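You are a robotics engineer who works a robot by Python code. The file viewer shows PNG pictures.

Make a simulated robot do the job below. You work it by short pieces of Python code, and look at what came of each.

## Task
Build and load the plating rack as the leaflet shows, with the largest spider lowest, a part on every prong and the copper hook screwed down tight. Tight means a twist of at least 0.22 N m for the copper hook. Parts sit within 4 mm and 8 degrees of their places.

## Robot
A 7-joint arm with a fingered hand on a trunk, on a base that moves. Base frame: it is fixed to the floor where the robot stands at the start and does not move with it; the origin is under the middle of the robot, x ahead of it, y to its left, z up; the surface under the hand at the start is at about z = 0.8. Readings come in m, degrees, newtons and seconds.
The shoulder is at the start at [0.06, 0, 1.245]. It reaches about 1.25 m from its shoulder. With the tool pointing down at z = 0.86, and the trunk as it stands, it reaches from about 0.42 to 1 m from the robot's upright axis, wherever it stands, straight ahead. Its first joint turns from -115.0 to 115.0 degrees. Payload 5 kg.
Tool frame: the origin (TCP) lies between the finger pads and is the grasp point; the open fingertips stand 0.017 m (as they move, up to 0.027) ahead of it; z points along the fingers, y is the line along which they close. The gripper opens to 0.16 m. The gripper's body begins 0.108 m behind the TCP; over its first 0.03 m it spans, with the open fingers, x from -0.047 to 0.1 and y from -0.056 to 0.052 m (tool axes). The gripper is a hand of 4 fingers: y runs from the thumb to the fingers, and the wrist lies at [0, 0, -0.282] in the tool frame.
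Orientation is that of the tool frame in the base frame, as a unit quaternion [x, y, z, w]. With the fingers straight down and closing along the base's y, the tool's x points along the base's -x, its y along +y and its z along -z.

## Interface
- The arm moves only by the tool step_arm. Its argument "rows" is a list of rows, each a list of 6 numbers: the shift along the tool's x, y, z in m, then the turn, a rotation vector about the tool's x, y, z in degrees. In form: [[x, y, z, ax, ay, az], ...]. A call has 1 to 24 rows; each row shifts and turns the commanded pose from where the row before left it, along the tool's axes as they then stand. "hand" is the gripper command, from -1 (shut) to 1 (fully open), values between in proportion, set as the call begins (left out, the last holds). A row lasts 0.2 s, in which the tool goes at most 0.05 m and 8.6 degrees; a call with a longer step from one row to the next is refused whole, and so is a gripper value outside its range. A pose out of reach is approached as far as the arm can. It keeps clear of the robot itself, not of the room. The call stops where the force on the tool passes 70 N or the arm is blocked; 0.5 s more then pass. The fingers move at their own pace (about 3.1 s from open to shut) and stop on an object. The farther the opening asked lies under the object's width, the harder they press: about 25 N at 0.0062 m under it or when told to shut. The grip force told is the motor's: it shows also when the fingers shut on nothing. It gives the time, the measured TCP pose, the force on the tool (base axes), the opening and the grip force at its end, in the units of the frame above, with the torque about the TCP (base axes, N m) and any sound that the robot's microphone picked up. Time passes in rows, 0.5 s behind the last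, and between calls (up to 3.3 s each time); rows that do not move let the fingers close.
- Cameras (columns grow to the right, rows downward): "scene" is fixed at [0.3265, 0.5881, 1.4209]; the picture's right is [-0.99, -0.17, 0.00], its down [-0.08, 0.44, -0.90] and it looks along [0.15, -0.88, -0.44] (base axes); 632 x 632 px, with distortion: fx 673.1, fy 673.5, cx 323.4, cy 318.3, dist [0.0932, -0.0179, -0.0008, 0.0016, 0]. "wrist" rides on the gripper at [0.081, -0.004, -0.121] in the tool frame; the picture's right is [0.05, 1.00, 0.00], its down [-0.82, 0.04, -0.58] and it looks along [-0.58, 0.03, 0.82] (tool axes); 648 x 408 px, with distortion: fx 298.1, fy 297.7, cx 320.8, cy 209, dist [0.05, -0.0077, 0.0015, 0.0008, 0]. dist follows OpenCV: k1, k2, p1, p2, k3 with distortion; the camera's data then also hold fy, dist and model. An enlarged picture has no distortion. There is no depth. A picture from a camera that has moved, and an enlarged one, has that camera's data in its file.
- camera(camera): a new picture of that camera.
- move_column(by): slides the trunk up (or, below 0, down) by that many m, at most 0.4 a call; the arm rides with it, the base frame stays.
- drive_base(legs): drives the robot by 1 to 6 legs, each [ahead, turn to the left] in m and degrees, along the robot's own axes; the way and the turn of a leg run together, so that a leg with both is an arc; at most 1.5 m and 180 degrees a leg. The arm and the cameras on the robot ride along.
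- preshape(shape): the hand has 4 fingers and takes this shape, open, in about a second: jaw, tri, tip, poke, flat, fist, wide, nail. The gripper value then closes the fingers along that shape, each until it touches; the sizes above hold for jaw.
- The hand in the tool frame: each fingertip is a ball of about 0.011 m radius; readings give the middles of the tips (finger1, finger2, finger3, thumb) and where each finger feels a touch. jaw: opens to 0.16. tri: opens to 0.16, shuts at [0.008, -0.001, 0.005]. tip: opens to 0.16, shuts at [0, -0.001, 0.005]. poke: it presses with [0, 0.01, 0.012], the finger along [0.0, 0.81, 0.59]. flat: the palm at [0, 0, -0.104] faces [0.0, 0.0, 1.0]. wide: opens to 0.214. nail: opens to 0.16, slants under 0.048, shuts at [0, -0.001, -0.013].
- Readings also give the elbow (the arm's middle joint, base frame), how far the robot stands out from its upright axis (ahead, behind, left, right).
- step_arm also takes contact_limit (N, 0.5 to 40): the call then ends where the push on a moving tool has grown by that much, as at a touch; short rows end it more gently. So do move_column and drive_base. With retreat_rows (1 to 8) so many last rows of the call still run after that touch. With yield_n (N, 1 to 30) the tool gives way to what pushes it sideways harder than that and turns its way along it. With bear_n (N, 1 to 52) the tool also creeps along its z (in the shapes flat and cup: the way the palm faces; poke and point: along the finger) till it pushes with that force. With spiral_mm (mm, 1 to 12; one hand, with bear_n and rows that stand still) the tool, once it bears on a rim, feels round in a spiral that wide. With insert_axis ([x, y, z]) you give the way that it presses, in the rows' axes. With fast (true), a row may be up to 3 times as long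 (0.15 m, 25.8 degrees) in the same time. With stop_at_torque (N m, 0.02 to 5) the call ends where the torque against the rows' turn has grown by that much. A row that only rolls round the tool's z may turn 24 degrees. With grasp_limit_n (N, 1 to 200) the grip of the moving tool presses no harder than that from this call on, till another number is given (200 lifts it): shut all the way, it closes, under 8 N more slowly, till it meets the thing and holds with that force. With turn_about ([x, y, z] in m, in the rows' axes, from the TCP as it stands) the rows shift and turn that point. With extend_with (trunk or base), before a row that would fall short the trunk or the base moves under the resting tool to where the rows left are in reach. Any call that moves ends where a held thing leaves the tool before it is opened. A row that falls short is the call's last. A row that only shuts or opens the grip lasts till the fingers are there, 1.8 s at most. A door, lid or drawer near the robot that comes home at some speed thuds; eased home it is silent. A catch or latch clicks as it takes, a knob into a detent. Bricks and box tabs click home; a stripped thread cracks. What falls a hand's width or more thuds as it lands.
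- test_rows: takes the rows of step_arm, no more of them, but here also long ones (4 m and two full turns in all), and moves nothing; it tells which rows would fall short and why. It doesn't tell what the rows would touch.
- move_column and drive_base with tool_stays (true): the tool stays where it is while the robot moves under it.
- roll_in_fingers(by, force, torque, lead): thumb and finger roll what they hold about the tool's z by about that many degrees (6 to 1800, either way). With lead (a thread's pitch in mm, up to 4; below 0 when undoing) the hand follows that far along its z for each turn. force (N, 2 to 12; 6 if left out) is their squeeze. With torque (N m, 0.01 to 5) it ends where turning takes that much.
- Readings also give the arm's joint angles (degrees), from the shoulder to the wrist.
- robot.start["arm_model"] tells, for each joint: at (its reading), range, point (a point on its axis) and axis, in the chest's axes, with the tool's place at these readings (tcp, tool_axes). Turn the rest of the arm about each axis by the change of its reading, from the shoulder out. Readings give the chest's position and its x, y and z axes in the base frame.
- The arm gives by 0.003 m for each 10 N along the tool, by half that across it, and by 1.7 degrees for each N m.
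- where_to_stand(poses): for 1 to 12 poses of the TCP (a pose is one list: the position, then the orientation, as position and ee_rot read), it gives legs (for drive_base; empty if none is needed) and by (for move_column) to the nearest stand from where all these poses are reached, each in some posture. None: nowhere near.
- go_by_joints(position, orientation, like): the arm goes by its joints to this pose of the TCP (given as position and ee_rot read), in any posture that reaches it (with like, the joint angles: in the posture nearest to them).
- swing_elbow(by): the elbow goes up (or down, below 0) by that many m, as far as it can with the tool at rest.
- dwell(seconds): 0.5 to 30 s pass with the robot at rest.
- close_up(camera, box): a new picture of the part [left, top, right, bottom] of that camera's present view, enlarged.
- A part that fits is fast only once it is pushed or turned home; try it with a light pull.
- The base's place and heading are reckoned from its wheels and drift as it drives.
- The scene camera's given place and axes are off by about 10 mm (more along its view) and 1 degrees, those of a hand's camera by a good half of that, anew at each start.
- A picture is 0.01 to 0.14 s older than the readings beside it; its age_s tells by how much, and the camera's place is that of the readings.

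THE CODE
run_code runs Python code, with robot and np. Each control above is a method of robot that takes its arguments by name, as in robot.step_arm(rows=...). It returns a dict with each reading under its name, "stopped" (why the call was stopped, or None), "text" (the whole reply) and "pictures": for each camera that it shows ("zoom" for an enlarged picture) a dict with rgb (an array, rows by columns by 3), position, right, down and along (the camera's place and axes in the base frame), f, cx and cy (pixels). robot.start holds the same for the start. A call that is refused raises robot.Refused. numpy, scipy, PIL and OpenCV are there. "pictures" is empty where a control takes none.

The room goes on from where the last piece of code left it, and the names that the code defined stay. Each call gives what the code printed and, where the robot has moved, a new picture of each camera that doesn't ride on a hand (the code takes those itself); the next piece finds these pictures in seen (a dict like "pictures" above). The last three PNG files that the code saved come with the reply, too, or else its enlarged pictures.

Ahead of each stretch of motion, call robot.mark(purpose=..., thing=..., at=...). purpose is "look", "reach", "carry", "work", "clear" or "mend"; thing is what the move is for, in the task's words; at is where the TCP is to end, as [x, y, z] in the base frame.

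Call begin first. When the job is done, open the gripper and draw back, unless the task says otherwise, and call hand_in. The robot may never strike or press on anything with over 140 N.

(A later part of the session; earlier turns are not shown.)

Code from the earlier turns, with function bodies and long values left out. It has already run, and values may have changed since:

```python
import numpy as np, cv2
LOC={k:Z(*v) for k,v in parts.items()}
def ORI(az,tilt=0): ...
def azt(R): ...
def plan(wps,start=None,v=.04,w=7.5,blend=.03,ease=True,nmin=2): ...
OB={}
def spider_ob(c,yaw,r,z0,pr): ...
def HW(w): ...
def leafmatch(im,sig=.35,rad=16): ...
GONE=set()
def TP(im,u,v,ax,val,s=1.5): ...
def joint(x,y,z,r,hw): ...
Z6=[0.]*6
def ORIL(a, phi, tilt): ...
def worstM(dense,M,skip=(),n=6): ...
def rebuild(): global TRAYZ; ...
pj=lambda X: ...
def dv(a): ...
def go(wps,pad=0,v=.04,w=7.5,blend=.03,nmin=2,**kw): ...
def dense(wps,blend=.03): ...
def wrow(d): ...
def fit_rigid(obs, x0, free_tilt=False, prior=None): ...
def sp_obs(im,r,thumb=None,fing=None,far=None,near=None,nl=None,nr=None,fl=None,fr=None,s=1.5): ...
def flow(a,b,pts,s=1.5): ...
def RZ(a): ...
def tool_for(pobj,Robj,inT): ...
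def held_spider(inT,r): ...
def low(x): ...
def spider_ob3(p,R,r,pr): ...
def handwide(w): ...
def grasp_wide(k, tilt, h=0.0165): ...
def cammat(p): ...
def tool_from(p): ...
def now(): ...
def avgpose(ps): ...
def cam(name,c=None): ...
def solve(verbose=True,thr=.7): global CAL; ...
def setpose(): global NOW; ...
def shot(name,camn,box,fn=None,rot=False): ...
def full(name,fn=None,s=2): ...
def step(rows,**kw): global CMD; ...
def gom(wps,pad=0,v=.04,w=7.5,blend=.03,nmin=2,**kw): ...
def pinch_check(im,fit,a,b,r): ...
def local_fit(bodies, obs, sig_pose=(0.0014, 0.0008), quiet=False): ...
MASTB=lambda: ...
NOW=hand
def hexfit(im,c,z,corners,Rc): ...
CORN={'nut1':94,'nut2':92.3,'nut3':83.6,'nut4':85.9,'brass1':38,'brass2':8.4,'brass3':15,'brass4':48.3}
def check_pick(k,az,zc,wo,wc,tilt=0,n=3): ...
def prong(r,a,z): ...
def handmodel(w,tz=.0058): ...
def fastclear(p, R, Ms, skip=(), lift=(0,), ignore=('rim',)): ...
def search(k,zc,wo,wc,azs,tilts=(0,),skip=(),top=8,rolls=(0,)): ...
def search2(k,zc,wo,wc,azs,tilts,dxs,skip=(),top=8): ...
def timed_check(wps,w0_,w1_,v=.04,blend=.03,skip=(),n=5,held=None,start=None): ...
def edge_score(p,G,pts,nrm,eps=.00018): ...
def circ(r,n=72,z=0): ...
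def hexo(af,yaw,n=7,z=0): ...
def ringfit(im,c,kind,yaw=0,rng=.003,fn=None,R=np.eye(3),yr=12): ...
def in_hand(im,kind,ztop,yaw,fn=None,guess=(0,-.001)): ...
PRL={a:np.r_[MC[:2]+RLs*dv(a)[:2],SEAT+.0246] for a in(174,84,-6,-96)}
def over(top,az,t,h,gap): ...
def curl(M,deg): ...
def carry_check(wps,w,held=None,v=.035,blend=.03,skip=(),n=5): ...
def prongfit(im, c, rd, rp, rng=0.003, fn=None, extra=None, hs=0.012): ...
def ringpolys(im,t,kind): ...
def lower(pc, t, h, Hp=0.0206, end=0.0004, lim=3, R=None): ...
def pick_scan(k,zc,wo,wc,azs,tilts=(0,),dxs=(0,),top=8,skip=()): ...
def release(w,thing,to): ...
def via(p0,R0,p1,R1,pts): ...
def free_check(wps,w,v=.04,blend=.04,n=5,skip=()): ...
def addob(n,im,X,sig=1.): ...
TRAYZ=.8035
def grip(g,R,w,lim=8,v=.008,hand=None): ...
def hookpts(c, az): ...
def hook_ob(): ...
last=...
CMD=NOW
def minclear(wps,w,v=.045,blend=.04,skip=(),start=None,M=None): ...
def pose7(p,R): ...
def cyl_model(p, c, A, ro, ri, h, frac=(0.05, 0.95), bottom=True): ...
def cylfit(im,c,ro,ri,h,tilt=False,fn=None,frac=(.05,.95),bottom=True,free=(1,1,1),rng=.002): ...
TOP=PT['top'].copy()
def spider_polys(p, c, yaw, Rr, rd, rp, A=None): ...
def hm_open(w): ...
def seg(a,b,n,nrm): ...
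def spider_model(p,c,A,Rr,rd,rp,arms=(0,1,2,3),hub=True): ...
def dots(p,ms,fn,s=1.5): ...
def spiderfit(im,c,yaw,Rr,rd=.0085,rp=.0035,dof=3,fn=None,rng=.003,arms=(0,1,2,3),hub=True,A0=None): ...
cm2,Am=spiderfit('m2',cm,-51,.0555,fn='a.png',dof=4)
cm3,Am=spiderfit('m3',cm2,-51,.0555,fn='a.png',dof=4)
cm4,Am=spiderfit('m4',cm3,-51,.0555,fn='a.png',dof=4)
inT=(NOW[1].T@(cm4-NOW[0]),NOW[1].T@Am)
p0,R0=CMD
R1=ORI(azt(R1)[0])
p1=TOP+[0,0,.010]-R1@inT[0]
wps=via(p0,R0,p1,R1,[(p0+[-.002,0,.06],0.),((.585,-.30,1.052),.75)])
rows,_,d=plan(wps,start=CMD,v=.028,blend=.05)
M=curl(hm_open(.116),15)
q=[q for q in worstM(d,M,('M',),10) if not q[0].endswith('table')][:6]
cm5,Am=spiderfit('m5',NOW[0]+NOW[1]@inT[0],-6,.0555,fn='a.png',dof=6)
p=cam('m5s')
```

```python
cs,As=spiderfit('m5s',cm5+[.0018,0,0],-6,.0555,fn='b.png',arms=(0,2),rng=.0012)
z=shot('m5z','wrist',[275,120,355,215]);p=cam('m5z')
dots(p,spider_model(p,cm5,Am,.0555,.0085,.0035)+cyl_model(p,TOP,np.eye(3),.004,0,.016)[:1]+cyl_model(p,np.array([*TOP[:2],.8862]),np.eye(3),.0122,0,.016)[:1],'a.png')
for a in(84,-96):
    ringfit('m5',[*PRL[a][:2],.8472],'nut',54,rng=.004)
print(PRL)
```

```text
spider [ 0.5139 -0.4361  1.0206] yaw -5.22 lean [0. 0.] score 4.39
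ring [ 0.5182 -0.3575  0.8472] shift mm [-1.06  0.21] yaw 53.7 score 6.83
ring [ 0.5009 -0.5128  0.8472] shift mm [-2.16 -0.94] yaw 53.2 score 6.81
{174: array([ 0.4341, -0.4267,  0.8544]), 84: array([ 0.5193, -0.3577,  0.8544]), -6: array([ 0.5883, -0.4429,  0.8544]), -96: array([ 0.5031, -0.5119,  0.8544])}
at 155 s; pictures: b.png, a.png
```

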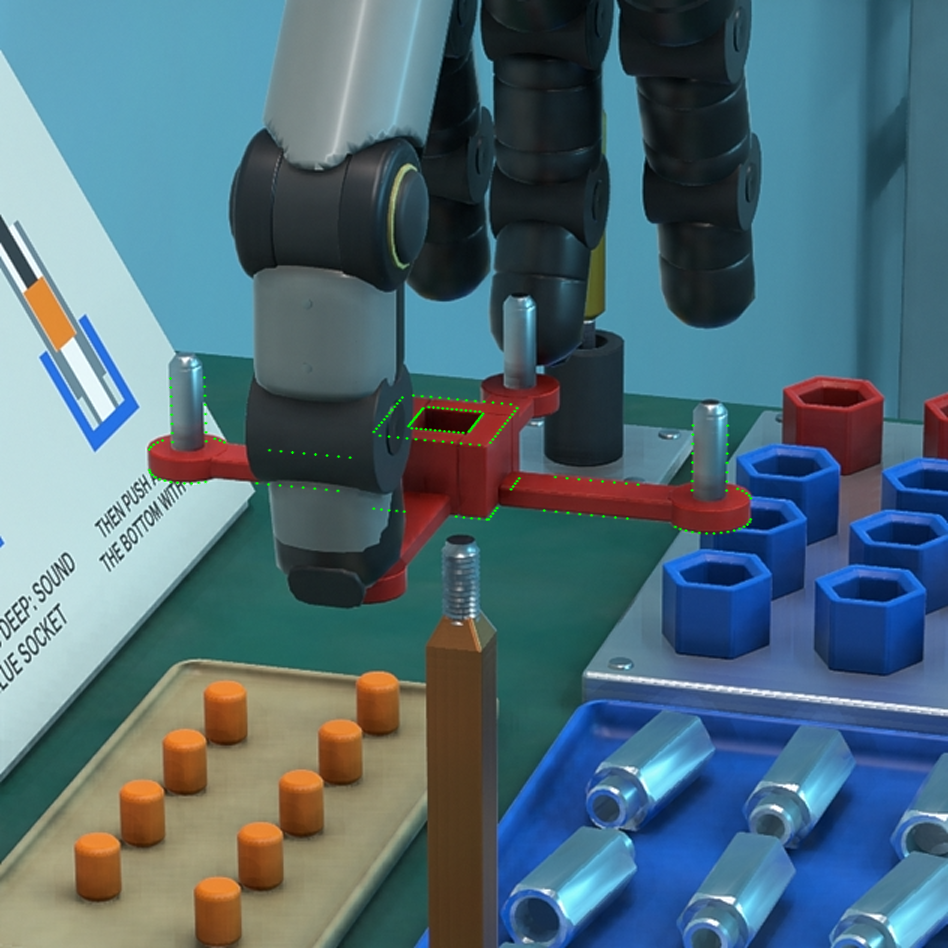

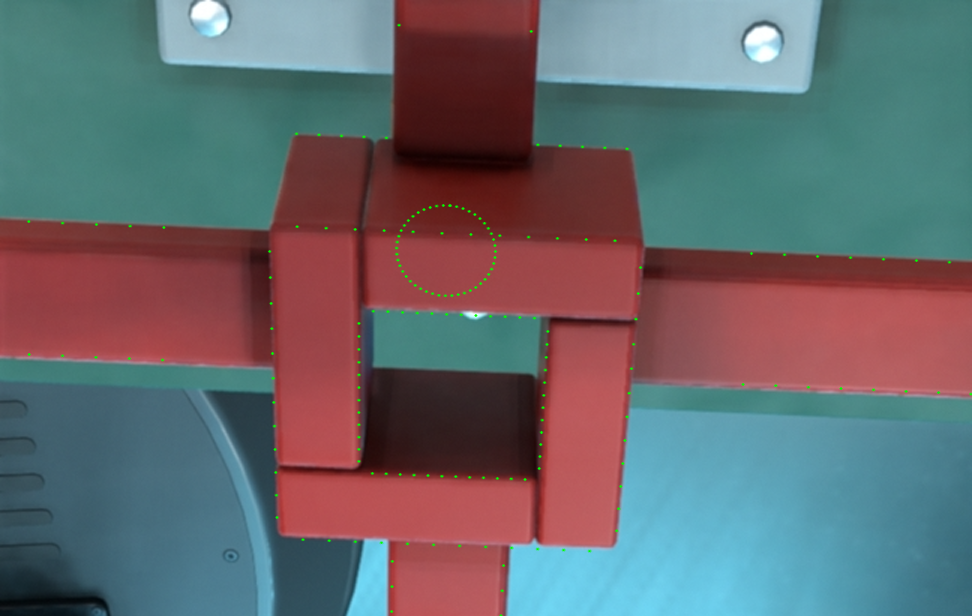

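```python
rows=[wrow([-.002,.0007,-.002]),wrow([-.0008,.0003,-.004])]+[wrow([0,0,-.005])]*8+[Z6,Z6]
r=step(rows,contact_limit=4)
z=shot('m6','wrist',[170,10,470,260])
cm6,Am=spiderfit('m6',NOW[0]+NOW[1]@[0,-.0034,.0223],-6,.0555,fn='a.png',dof=6);print(NOW[1].T@(cm6-NOW[0]))
zs=shot('m6s','scene',[260,215,380,315],'b.png')
```

```text
t 157.2 stopped None p [ 0.5084 -0.4365  0.9968] az/tilt/roll (np.float64(-6.31), np.float64(0.12), np.float64(-0.11)) F [0.5, 0.5, -1.7] T [0.0, 0.02, 0.01] w 0.1186 gf 14.9
  tips [0.0, 0.0636, 0.0056] [-0.0009, -0.0716, 0.0041] j [18.7, 39.8, -33.2, 109.2, 32.5, 40.7, 25.1]
  | mean force: [0.19, 0.87, -0.94]
  | touch: [-, [0.0006, 0.0568, 0.0064], -, [0.0, -0.0621, 0.0039]]
  | joints allow a turn about the tool's z of: [170.0, -280.0]
  meas-cmd mm [ 0.5 -0.4 -0.4] deg [ 0.12  0.11 -0.12]
spider [ 0.5088 -0.4337  0.9756] yaw -5.83 lean [ 0.45 -0.39] score 5.51
[ 0.0002 -0.0038  0.022 ]
at 157 s; pictures: scene, a.png, b.png
```

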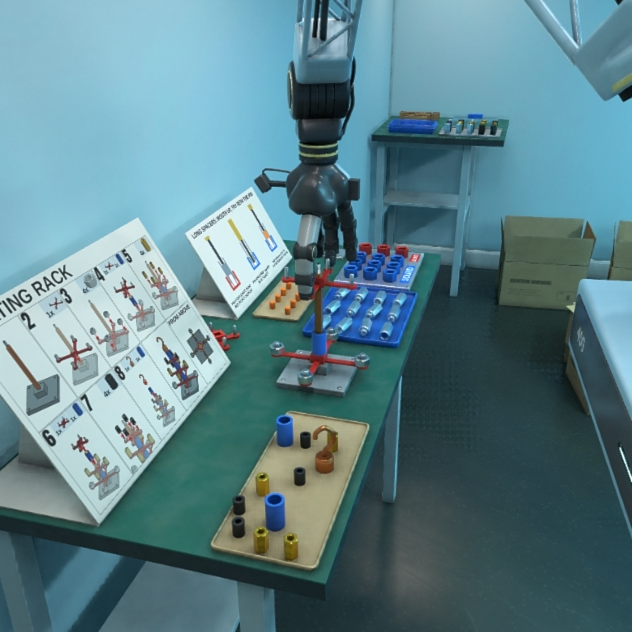

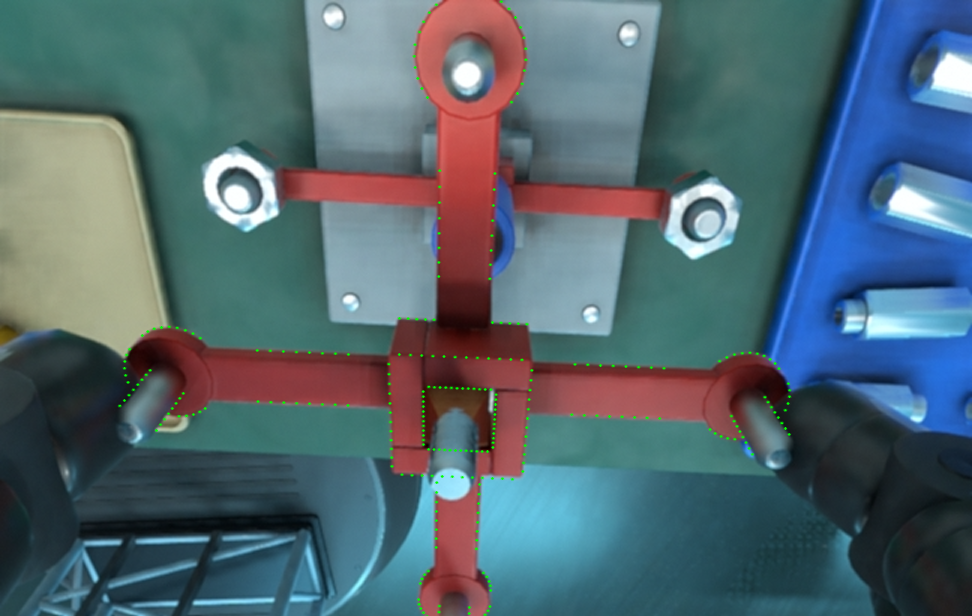

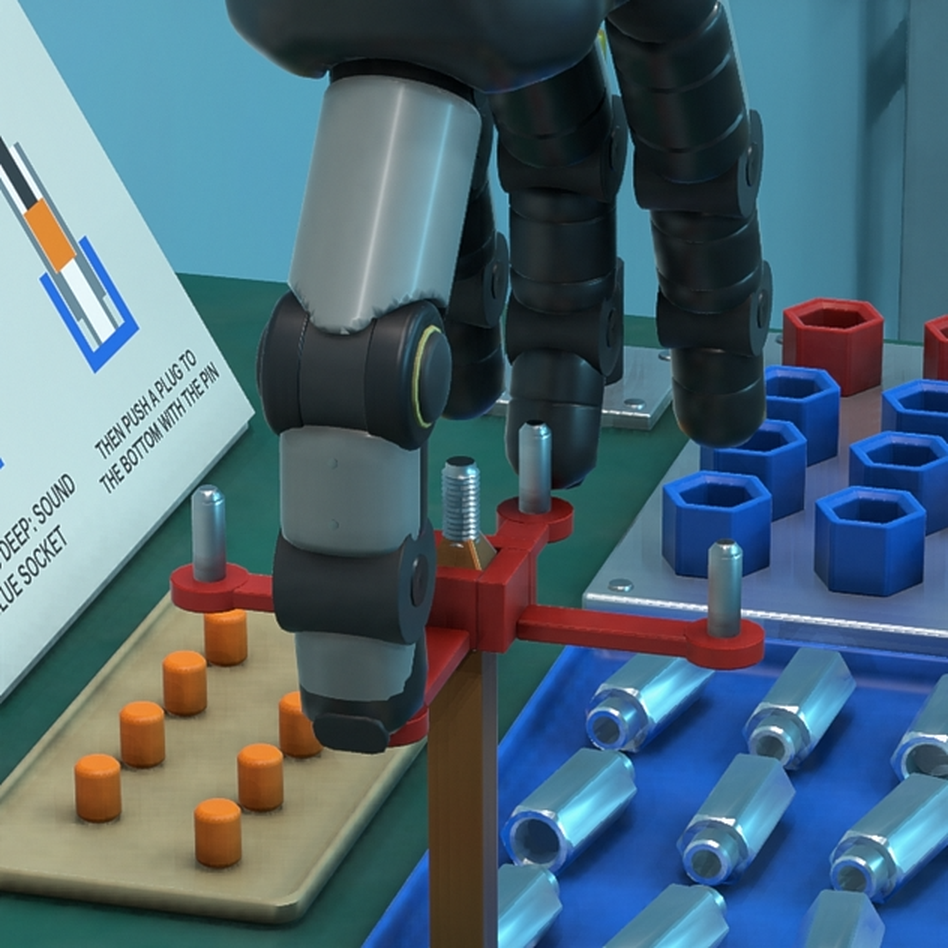

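```python
rows=[wrow([0,.0004,-.006])]+[wrow([0,0,-d]) for d in(.011,.012,.012,.012,.010,.006)]
r=step(rows)
if np.linalg.norm(last['contact_force'])<5:
    r=step([wrow([0,0,-d]) for d in(.005,.005,.004,.003,.002,.0015,.0015,.001)]+[Z6,Z6],contact_limit=3.5)
z=shot('m7','wrist',[170,10,470,260])
cm7,Am=spiderfit('m7',NOW[0]+NOW[1]@[0,-.0034,.0223],-6,.0555,fn='a.png',dof=6);print(NOW[1].T@(cm7-NOW[0]))
zs=shot('m7s','scene',[260,245,380,385],'b.png')
```

```text
t 159.0 stopped None p [ 0.5087 -0.4364  0.9281] az/tilt/roll (np.float64(-6.42), np.float64(0.12), np.float64(-0.11)) F [1.7, 1.5, -1.4] T [0.0, -0.01, 0.0] w 0.1186 gf 15.3
  tips [0.0, 0.0636, 0.0056] [-0.0009, -0.0716, 0.0041] j [22.1, 45.3, -28.6, 109.2, 36.4, 35.0, 22.0]
  | touch: [-, [0.0004, 0.0574, 0.0062], -, [-0.0009, -0.0622, 0.0039]]
  | joints allow a turn about the tool's z of: [170.0, -280.0]
  meas-cmd mm [ 0.8 -0.7 -0.1] deg [ 0.12  0.11 -0.23]
t 161.2 stopped stopped in row 9: the force on the tool changed by as much as was asked; the commanded pose now lies on the row's line, as far along as the tool got p [ 0.5091 -0.4359  0.9066] az/tilt/roll (np.float64(-6.31), np.float64(0.11), np.float64(0.01)) F [0.2, 0.7, 1.5] T [0.02, -0.02, -0.01] w 0.1186 gf 14.8
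  tips [0.0, 0.0636, 0.0056] [-0.0009, -0.0716, 0.0041] j [23.2, 47.0, -27.1, 109.0, 37.5, 33.1, 21.2]
  | touch: [-, [0.0011, 0.057, 0.006], -, [-0.0013, -0.062, 0.0038]]
  | joints allow a turn about the tool's z of: [170.0, -280.0]
  | stopped in row 9: the force on the tool changed by as much as was asked; the commanded pose now lies on the row's line, as far along as the tool got
spider [ 0.5092 -0.4328  0.8857] yaw -5.57 lean [ 0.6  -0.27] score 4.35
[ 0.0004 -0.0036  0.0218]
at 161 s; pictures: scene, a.png, b.png
```

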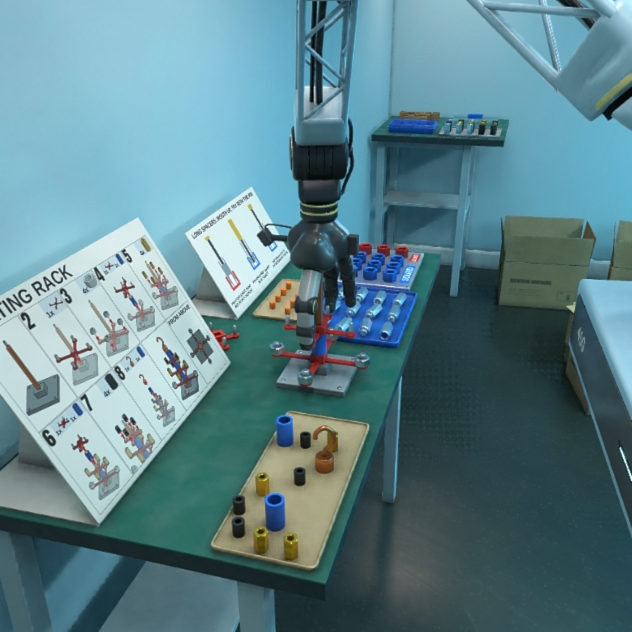

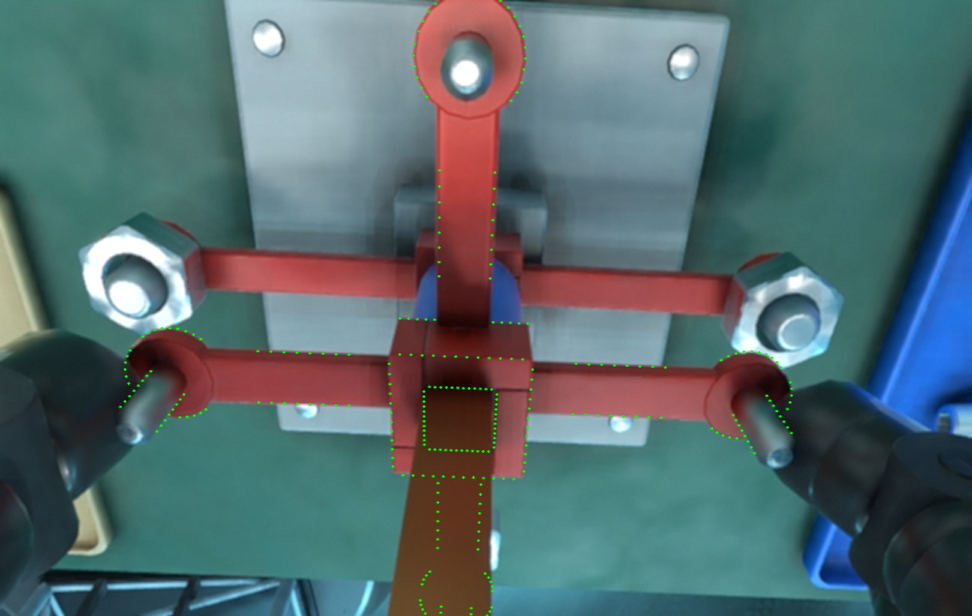

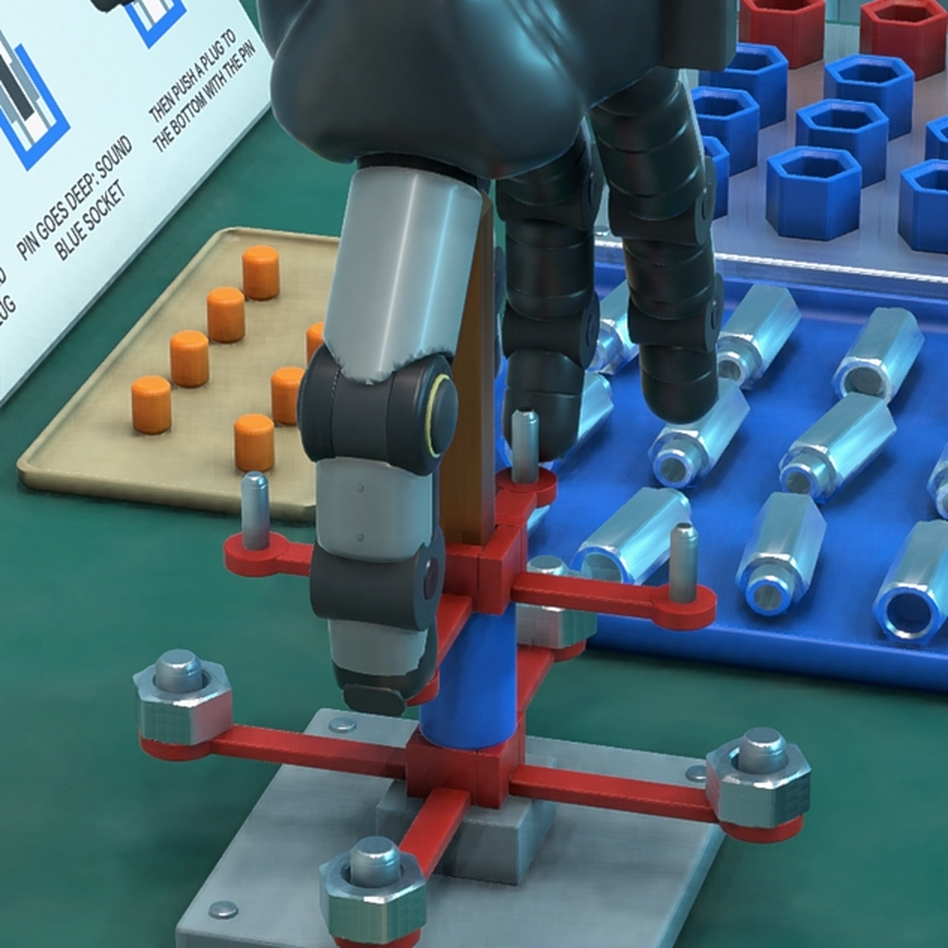

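```python
release(.130,'middle spider',NOW[0]+[0,0,.06])
z=shot('m8','wrist',[170,10,470,260])
cm8,Am=spiderfit('m8',cm7,-6,.0555,fn='a.png',dof=4,arms=(0,1,3));print(NOW[1].T@(cm8-NOW[0]))
SEATM=.8860
OB['Mr']=spider_ob(TOP,-6,.0555,SEATM,.0035)
PRM={a:np.array([*(TOP[:2]+.0555*dv(a)[:2]),SEATM+.024]) for a in(-6,84,174,-96)}
HOOK=np.array([.4595,-.181,0]);OB['hook']=hook_ob()
CORN['brass2']=9
for k in('brass1','brass2','brass3','brass4'):
    print(k,LOC[k]);pick_scan(k,TRAYZ+.021,.026,.013,[a for a in np.arange(CORN[k]-180,226,60) if a>-128],top=7)
for a in PRM:
    out=[]
    for az in(-126,-66,-6,54,114,174):
        R=ORI(az);g=PRM[a]+[0,0,.001]-R@[0,-.001,.005]
        q=min((worstM(([g,g+[0,0,.02],g+[0,0,.04]],[R]*3),M,('Mr',),1)[0] for M in(curl(handmodel(.013),15),handmodel(.026))),key=lambda x:x[1])
        out.append((az,q))
    print(a,out)
```

```text
t 162.9 stopped None p [ 0.5091 -0.4359  0.9063] az/tilt/roll (np.float64(-6.31), np.float64(0.11), np.float64(0.01)) F [-0.3, 0.0, 0.2] T [-0.01, -0.02, -0.01] w 0.1312 gf 0.1
  tips [0.0001, 0.0747, 0.0066] [-0.0001, -0.0792, 0.005] j [23.2, 47.0, -27.1, 109.0, 37.5, 33.1, 21.1]
  | mean force: [-0.07, 0.06, 0.08]
  | joints allow a turn about the tool's z of: [170.0, -280.0]
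  meas-cmd mm [ 0.6  0.4 -1.1] deg [-0.03  0.    0.01]
spider [ 0.5095 -0.4326  0.886 ] yaw -5.6 lean [0. 0.] score 4.98
[ 0.0005 -0.0038  0.0211]
brass1 [ 0.4523 -0.2234  0.8314]
    (218, 0, 0, 3.9, 'f2-hook', 3.9, 'f2-hook')
    (38, 0, 0, 1.9, 'th-hook', 2.0, 'th-hook')
    (98, 0, 0, -2.6, 'f2-blk1', -2.3, 'f3-blue2')
    (-82, 0, 0, -4.3, 'th-blk1', 4.6, 'th-blk1')
    (-22, 0, 0, -10.5, 'th-hook', -7.8, 'th-hook')
    (158, 0, 0, -11.2, 'f2-hook', -7.3, 'f2-hook')
brass2 [ 0.5279 -0.1148  0.8315]
    (69, 0, 0, 16.1, 'th-blue3', 17.4, 'idle-table')
    (-111, 0, 0, 17.6, 'f2-blue3', 13.7, 'f3-blue3')
    (129, 0, 0, 3.3, 'f2-blk3', 11.5, 'f2-blk3')
    (-51, 0, 0, -3.9, 'f1-brass1', -0.2, 'f1-hook')
    (189, 0, 0, -6.9, 'f1-brass4', -1.8, 'f1-brass4')
    (9, 0, 0, -13.7, 'f3-blue2', -4.3, 'f3-blue2')
brass3 [ 0.5059 -0.0177  0.8318]
    (-45, 0, 0, 2.0, 'f2-blue3', 2.7, 'f2-blue3')
    (135, 0, 0, 0.1, 'th-blue3', 2.5, 'th-blue3')
    (15, 0, 0, -5.4, 'f2-blue3', -4.3, 'f2-blue3')
    (195, 0, 0, -6.4, 'th-blue3', -1.6, 'th-blue3')
    (-105, 0, 0, -11.4, 'f2-brass4', -1.9, 'f2-brass4')
    (75, 0, 0, -11.5, 'th-brass4', -3.4, 'th-brass4')
brass4 [ 0.4685 -0.0134  0.8315]
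    (168, 0, 0, 14.4, 'th-blue3', 15.9, 'th-blue3')
    (-12, 0, 0, 3.7, 'f1-blk2', 14.0, 'f1-blk2')
    (108, 0, 0, -4.0, 'f2-brass3', 1.2, 'f2-brass3')
    (-72, 0, 0, -5.3, 'th-brass3', -0.5, 'th-brass3')
    (48, 0, 0, -9.1, 'f3-brass2', -3.4, 'f3-brass2')
-6 [(-126, ('f1-mast', -12.7)), (-66, ('f3-mast', -12.7)), (-6, ('palm-mast', 15.8)), (54, ('th-mast', 6.3)), (114, ('th-mast', 6.3)), (174, ('palm-mast', 15.8))]
84 [(-126, ('palm-mast', 13.3)), (-66, ('f1-mast', 8.8)), (-6, ('f2-mast', -17.9)), (54, ('f3-mast', 8.8)), (114, ('palm-mast', 13.3)), (174, ('th-mast', -19.0))]
174 [(-126, ('th-mast', 6.3)), (-66, ('th-mast', 6.3)), (-6, ('palm-mast', 15.8)), (54, ('f1-mast', -12.7)), (114, ('f3-mast', -12.7)), (174, ('palm-mast', 15.8))]
-96 [(-126, ('f3-mast', 8.8)), (-66, ('palm-mast', 13.3)), (-6, ('th-mast', -19.0)), (54, ('palm-mast', 13.3)), (114, ('f1-mast', 8.8)), (174, ('f2-mast', -17.9))]
at 163 s; pictures: scene, a.png
```

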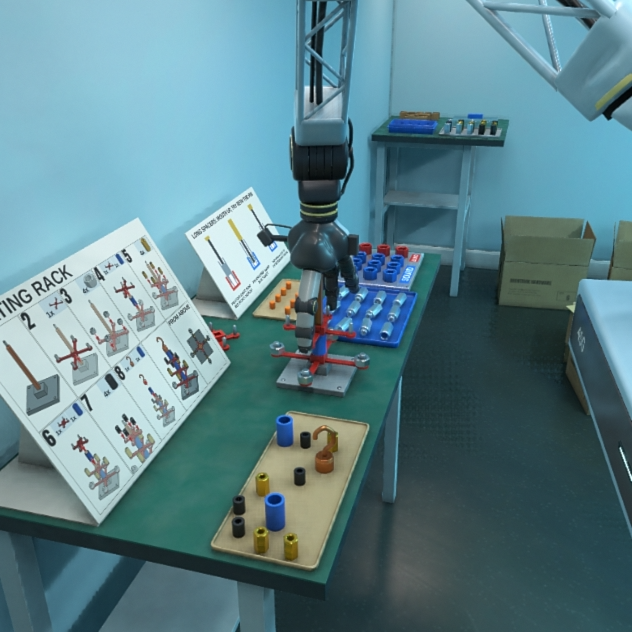

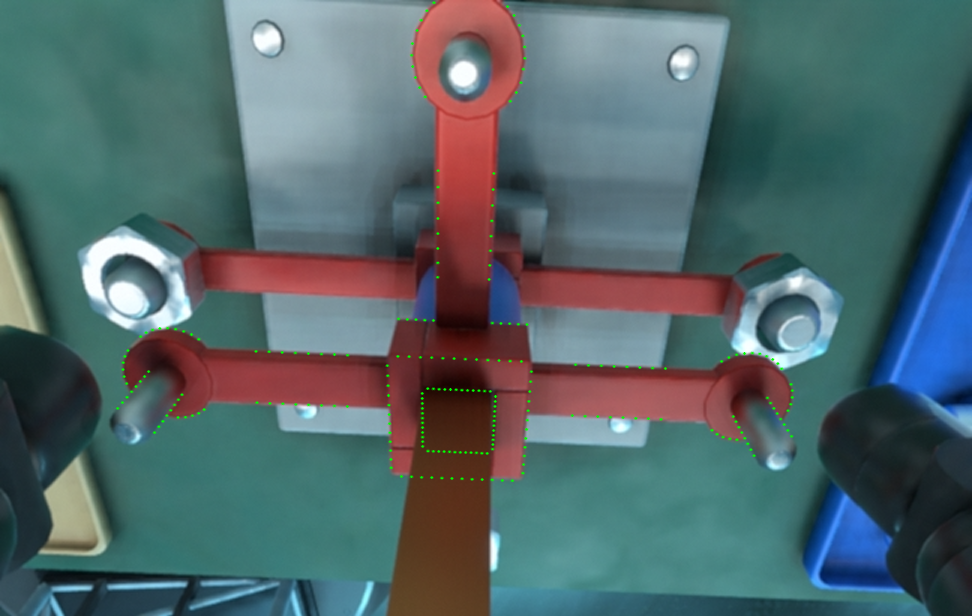

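```python
print('b4');pick_scan('brass4',TRAYZ+.022,.026,.013,[-20,-16,-12,-8,-4],top=7)
print('b1');pick_scan('brass1',TRAYZ+.022,.024,.013,[30,34,38,42,46,50,210,218,224],tilts=(0,10,20),top=9)
print('b1 flat');pick_scan('brass1',TRAYZ+.022,.024,.013,[30,34,38,42,46,50,210,218,224],top=9)
print('b3');pick_scan('brass3',TRAYZ+.022,.024,.013,[-105,-45,15,70,75,80,135,195],top=9,skip=('brass4','brass2'))
# hook, from the last wide wrist picture
print([ (k,np.round(v,4)) for k,v in LOC.items() if k not in GONE])
```

```text
b4
    (-20, 0, 0, 14.5, 'f1-blk2', 16.1, 'th-brass3')
    (-16, 0, 0, 8.7, 'f1-blk2', 16.3, 'f1-blk2')
    (-12, 0, 0, 4.6, 'f1-blk2', 14.5, 'f1-blk2')
    (-4, 0, 0, 4.4, 'f1-blk2', 11.6, 'f2-blue3')
    (-8, 0, 0, 3.1, 'f1-blk2', 14.4, 'f2-blue3')
b1
    (224, 10, 0, 7.7, 'f2-hook', 8.7, 'f2-hook')
    (46, 0, 0, 6.0, 'th-hook', 6.0, 'th-hook')
    (218, 10, 0, 5.0, 'f2-hook', 6.0, 'f2-hook')
    (50, 0, 0, 7.3, 'f2-blk1', 4.4, 'f1-blue2')
    (42, 0, 0, 4.0, 'th-hook', 4.0, 'th-hook')
    (38, 0, 0, 1.9, 'th-hook', 2.0, 'th-hook')
    (210, 20, 0, 1.9, 'f2-hook', 3.5, 'f2-hook')
    (34, 0, 0, -0.2, 'th-hook', -0.1, 'th-hook')
    (30, 0, 0, -2.5, 'th-hook', -2.1, 'th-hook')
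b1 flat
    (224, 0, 0, 7.1, 'f2-hook', 7.1, 'f2-hook')
    (46, 0, 0, 6.0, 'th-hook', 6.0, 'th-hook')
    (50, 0, 0, 7.3, 'f2-blk1', 4.4, 'f1-blue2')
    (42, 0, 0, 4.0, 'th-hook', 4.0, 'th-hook')
    (218, 0, 0, 3.9, 'f2-hook', 3.9, 'f2-hook')
    (38, 0, 0, 1.9, 'th-hook', 2.0, 'th-hook')
    (34, 0, 0, -0.2, 'th-hook', -0.1, 'th-hook')
    (210, 0, 0, -0.5, 'f2-hook', -0.5, 'f2-hook')
    (30, 0, 0, -2.5, 'th-hook', -2.1, 'th-hook')
b3
    (-45, 0, 0, 2.0, 'f2-blue3', 3.0, 'f2-blue3')
    (135, 0, 0, 0.3, 'th-blue3', 2.6, 'th-blue3')
    (80, 0, 0, -0.1, 'f2-blk4', 7.6, 'f2-blk4')
    (75, 0, 0, -1.6, 'f2-blk4', 6.9, 'f2-blk4')
    (70, 0, 0, -2.6, 'f2-blk4', 6.4, 'f2-blk4')
    (-105, 0, 0, -3.5, 'th-blk4', 4.6, 'th-blk4')
    (15, 0, 0, -5.4, 'f2-blue3', -4.3, 'f2-blue3')
    (195, 0, 0, -6.3, 'th-blue3', -1.3, 'th-blue3')
[('brass1', array([ 0.4523, -0.2234,  0.8314])), ('brass2', array([ 0.5279, -0.1148,  0.8315])), ('brass3', array([ 0.5059, -0.0177,  0.8318])), ('brass4', array([ 0.4685, -0.0134,  0.8315])), ('blk1', array([ 0.4933, -0.2256,  0.8236])), ('blk2', array([ 0.4852, -0.1444,  0.8233])), ('blk3', array([ 0.5508, -0.0756,  0.8238])), ('blk4', array([ 0.5402, -0.0377,  0.8238])), ('blue2', array([ 0.5253, -0.2291,  0.8433])), ('blue3', array([ 0.4988, -0.0604,  0.8439])), ('hook', array([ 0.4606, -0.182 ,  0.8033])), ('S', array([ 0.726 , -0.5258,  0.8163]))]
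at 163 s; pictures: none, as the robot has not moved
```

```python
p0,R0=CMD
w1=[(p0+[0,0,.042],R0),(np.array([.44,-.425,.955]),R0)]
rows,_,d=plan(w1,start=CMD,v=.035,blend=.02);print([q for q in worstM(d,hm_open(.13),(),6)])
R1=ORI(-15);p1=np.array([*LOC['brass4'][:2],.868])-R1@[0,-.001,0]
w2=via(w1[-1][0],R0,p1,R1,[((.438,-.28,.95),0.),((.462,-.04,.915),1.)])
rows2,_,d2=plan(w2,start=w1[-1],v=.048,blend=.04);print(len(rows),len(rows2),[q for q in worstM(d2,hm_open(.10),(),6)])
print(robot.test_rows(rows=(rows+rows2)[:24])['text'])
```

```text
[('palm-mast', 3.2), ('th-Mr', 4.2), ('f2-Mr', 6.4), ('th-mast', 18.3), ('f2-mast', 24.1), ('f1-mast', 33.0)]
5 11 [('f1-hook', 23.6), ('f2-blue3', 28.9), ('f2-Mr', 30.1), ('f1-mast', 33.9), ('f2-hook', 34.8), ('f1-Mr', 42.7)]
every row is in reach
fingertips at the last pose, as now bent (base frame): [[0.466, -0.142, 0.882], [0.449, -0.087, 0.862], [0.408, -0.124, 0.879], [0.489, 0.062, 0.864]]
at 163 s; pictures: scene
```

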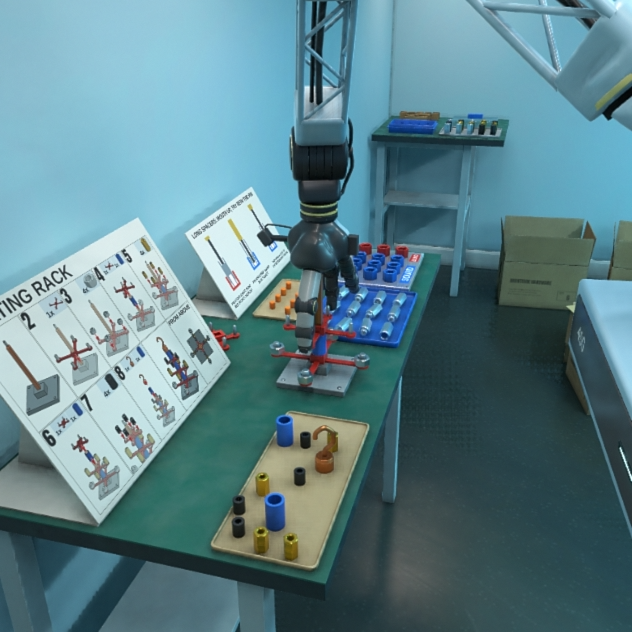

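```python
r=step(rows)
robot.mark(purpose='reach',thing='first brass standoff',at=[float(p1[0]),float(p1[1]),.830])
r=step(rows2,hand=HW(.026))
z=shot('r4a','wrist',[200,50,440,230])
c,y=ringfit('r4a',[*LOC['brass4'][:2],TRAYZ+.028],'bra',48.3,fn='a.png');print(NOW[1].T@(c-NOW[0]))
im=full('wrist','w.png')
```

```text
t 164.4 stopped None p [ 0.4401 -0.4254  0.9551] az/tilt/roll (np.float64(-6.19), np.float64(0.01), np.float64(-0.11)) F [-0.1, 0.5, 0.1] T [0.0, 0.01, -0.01] w 0.1299 gf 0.0
  tips [0.0001, 0.0747, 0.0066] [0.0001, -0.0783, 0.005] j [24.7, 38.8, -29.0, 117.9, 35.3, 31.9, 17.3]
  | joints allow a turn about the tool's z of: [180.0, -280.0]
  meas-cmd mm [ 0.1 -0.4  0.1] deg [ 0.07 -0.12  0.13]
t 167.1 stopped None p [ 0.4691 -0.0126  0.8694] az/tilt/roll (np.float64(-15.06), np.float64(-0.1), np.float64(-0.13)) F [0.0, 0.4, -0.4] T [-0.05, 0.02, 0.0] w 0.0248 gf 0.0
  tips [0.0001, 0.0203, 0.0053] [-0.0003, -0.0264, 0.0039] j [-4.8, 38.6, -7.2, 139.0, 60.6, 5.2, 43.7]
  | joints allow a turn about the tool's z of: [150.0, -350.0]
  meas-cmd mm [0.8 1.8 1.4] deg [ 0.1  -0.13 -0.06]
ring [ 0.4685 -0.0109  0.8315] shift mm [-0.04  2.48] yaw 50.8 score 4.47
[-0.0011 -0.0017  0.0382]
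at 167 s; pictures: scene, a.png, w.png
```

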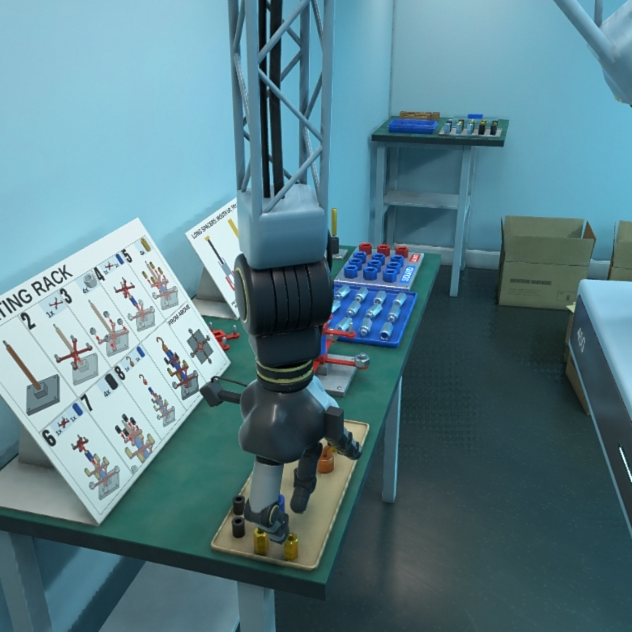

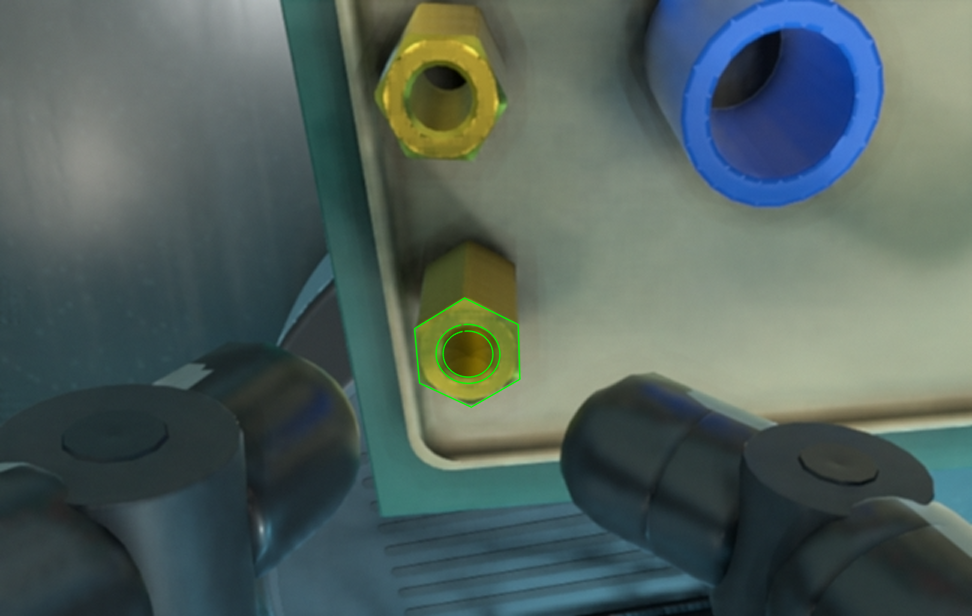

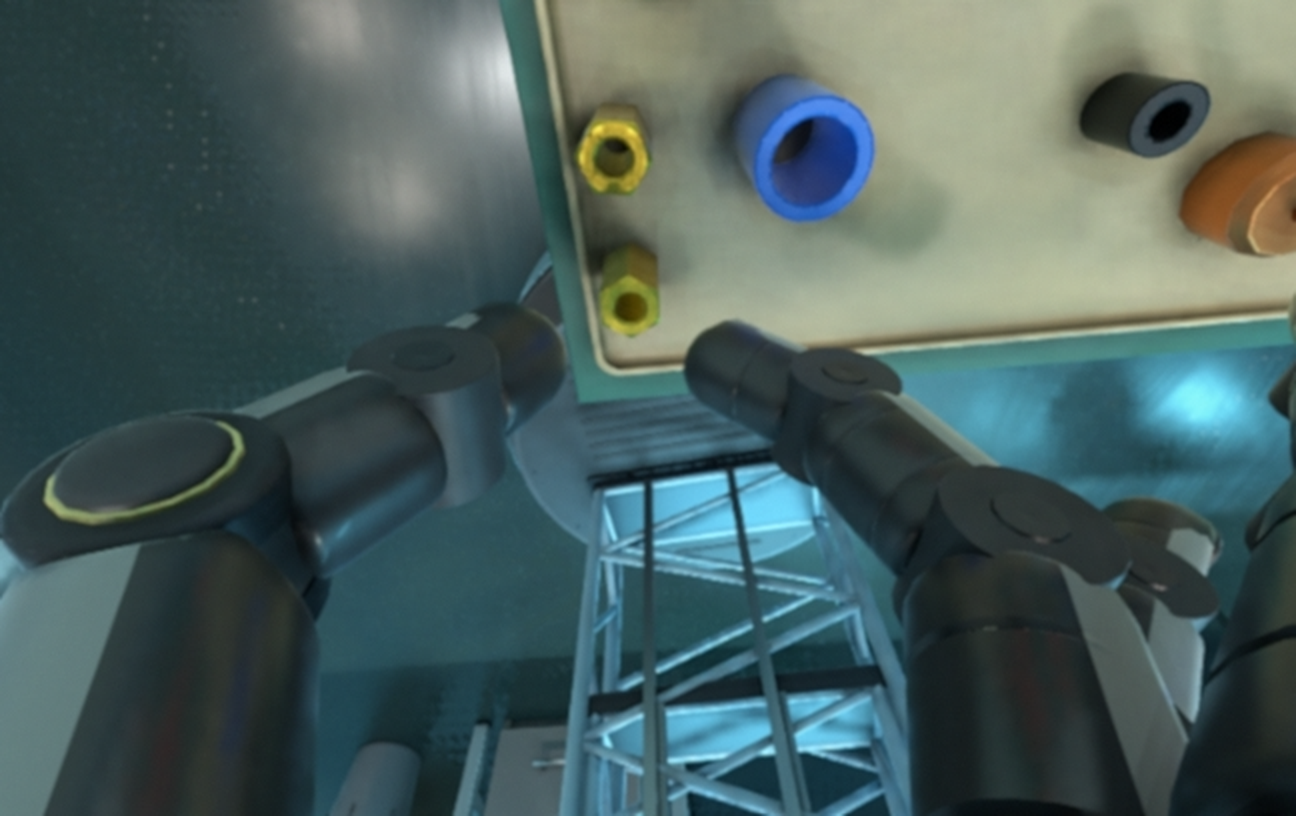

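```python
R=ORI(-13.5);g=np.array([c[0],c[1],.8305])-R@[0,-.0016,0]
tb0=np.array([0,-.0016,-.001]);heldb=[[0,-.0016,.005,.0095],[0,-.0016,.018,.0095]]
p1,R1=over(PRM[-6],-6-4,tb0,.028,.016)
wps=via(g,R,p1,R1,[(g+[0,0,.075],0.),((.53,-.17,.955),.5),((.602,-.33,.957),1.),((.600,-.44,.955),1.)])
rows,_,d=plan(wps,start=(g,R),v=.04,blend=[.03,.06,.05,.02]);M=curl(handmodel(.013),15);M['held']=np.array(heldb)
q=[q for q in worstM(d,M,('brass4',),10) if not q[0].endswith('table')][:6];print(len(rows),q)
r=gom([(g,R)],v=.016)
z=shot('r4b','wrist',[220,90,420,240])
c,y=ringfit('r4b',c,'bra',y,fn='a.png');print(NOW[1].T@(c-NOW[0]))
```

```text
16 [('held-rim', 0.6), ('th-rim', 8.1), ('f3-rim', 10.0), ('f1-blk2', 14.1), ('held-Mr', 15.5)]
t 168.4 stopped None p [ 0.4672 -0.0133  0.8301] az/tilt/roll (np.float64(-13.67), np.float64(0.11), np.float64(0.01)) F [0.5, -0.3, -0.3] T [-0.02, -0.02, 0.04] w 0.0264 gf 0.1
  tips [0.0, 0.0238, 0.0055] [-0.0003, -0.0264, 0.0039] j [5.4, 44.0, 3.7, 137.6, 60.1, -3.0, 40.8]
  | joints allow a turn about the tool's z of: [160.0, -360.0]
  meas-cmd mm [-0.1  0.7  1.3] deg [ 0.07 -0.   -0.19]
ring [ 0.4676 -0.0115  0.8315] shift mm [-0.91 -0.52] yaw 49.4 score 5.17
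[-0.0006 -0.0022 -0.0007]
at 168 s; pictures: scene, a.png
```

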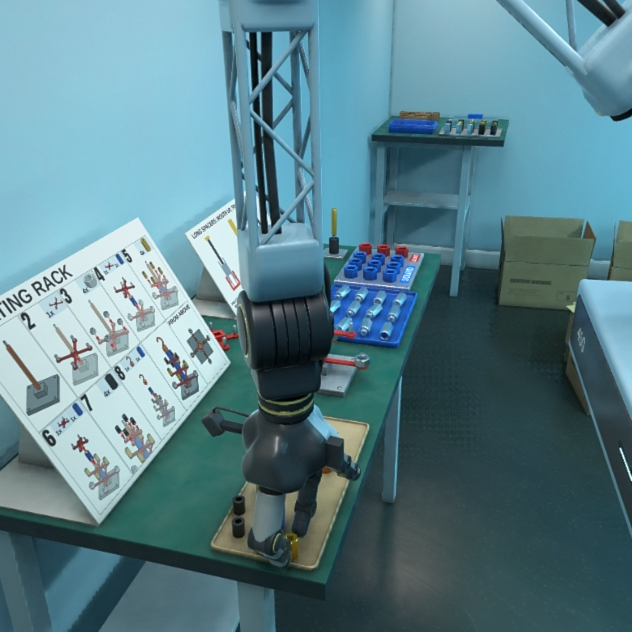

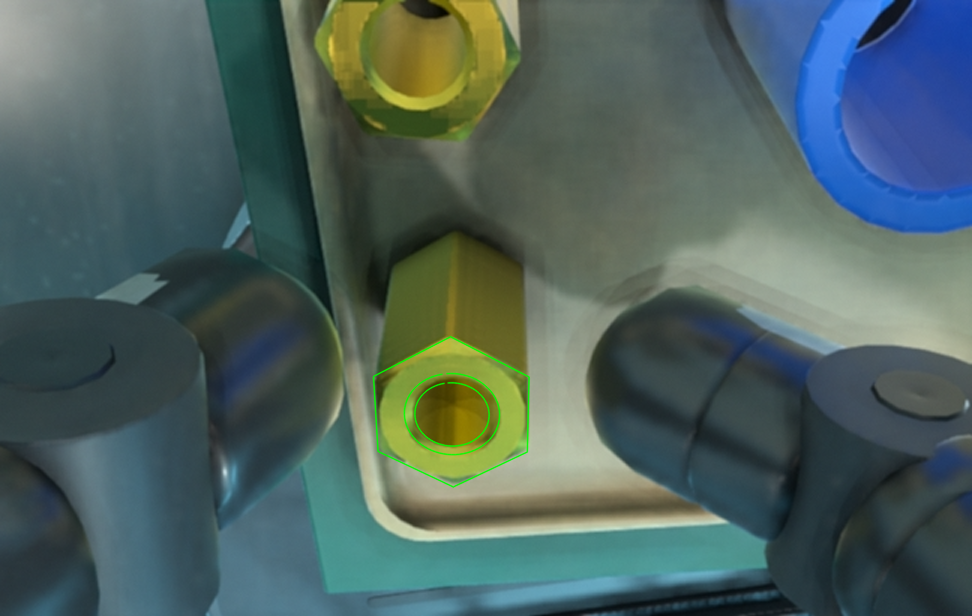

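```python
robot.mark(purpose='carry',thing='first brass standoff',at=[float(v) for v in p1-[0,0,.036]])
r=step([[-.0003,-.0005,0,0,0,0],[-.0002,-.0002,0,0,0,0],[0,0,.0001,0,0,0],[0,0,.0001,0,0,0]],hand=HW(.004),grasp_limit_n=7)
if last['grip_width']>.010 and last['gripper_force']>3:
    g,R=CMD
    p1,R1=over(PRM[-6],-6-3,tb0,.028,.016)
    wps=via(g,R,p1,R1,[(g+[0,0,.075],0.),((.53,-.17,.955),.5),((.602,-.33,.957),1.),((.600,-.44,.955),1.)])
    r=go(wps,v=.04,blend=[.03,.06,.05,.02])
    GONE.add('brass4');OB.pop('brass4',None)
    z=shot('r4c','wrist',[230,70,410,230])
    t,dy=in_hand('r4c','bra',-.0007,-6,'a.png',guess=(0,-.0016))
    pc=prongfit('r4c',PRM[-6]-[0,0,.020],.0085,.0035,fn='b.png');print(NOW[0]+NOW[1]@t)
    zs=shot('r4s','scene',[250,260,330,350],'c.png')
```

```text
t 170.5 stopped None p [ 0.4672 -0.0126  0.8283] az/tilt/roll (np.float64(-13.67), np.float64(0.13), np.float64(-0.1)) F [-0.2, 0.3, 0.5] T [0.01, 0.04, 0.01] w 0.0138 gf 6.9
  tips [-0.0004, 0.0153, 0.0054] [-0.0003, -0.0185, 0.0046] j [5.6, 44.1, 3.9, 137.6, 60.1, -3.1, 40.9]
  | touch: [-, [0.0, 0.0074, 0.0058], -, [0.0016, -0.0078, 0.0034]]
  | joints allow a turn about the tool's z of: [160.0, -360.0]
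  meas-cmd mm [ 0.2  0.6 -0.3] deg [ 0.18 -0.02 -0.19]
t 174.3 stopped None p [ 0.5658 -0.4426  0.9552] az/tilt/roll (np.float64(-8.95), np.float64(-0.24), np.float64(0.1)) F [-0.2, 0.1, -0.4] T [-0.04, -0.06, -0.03] w 0.0137 gf 7.4
  tips [-0.0004, 0.0153, 0.0054] [-0.0003, -0.0185, 0.0046] j [20.3, 46.1, -28.5, 102.0, 32.3, 40.0, 32.3]
  | touch: [-, [0.0002, 0.0085, 0.0059], -, [-0.0004, -0.0072, 0.0042]]
  | joints allow a turn about the tool's z of: [160.0, -280.0]
  meas-cmd mm [-0.1 -0.5  2.2] deg [-0.13 -0.22  0.05]
ring [ 0.5643 -0.443   0.9556] shift mm [-1.75 -0.8 ] yaw -6.2 score 5.99
  in tool mm [-1.6  -0.54 -0.7 ] flats off by 2.8
prong [ 0.5643 -0.4382  0.89  ] shift mm [-1.76  2.25] score 5.79
[ 0.5643 -0.443   0.9556]
at 174 s; pictures: scene, a.png, b.png, c.png
```

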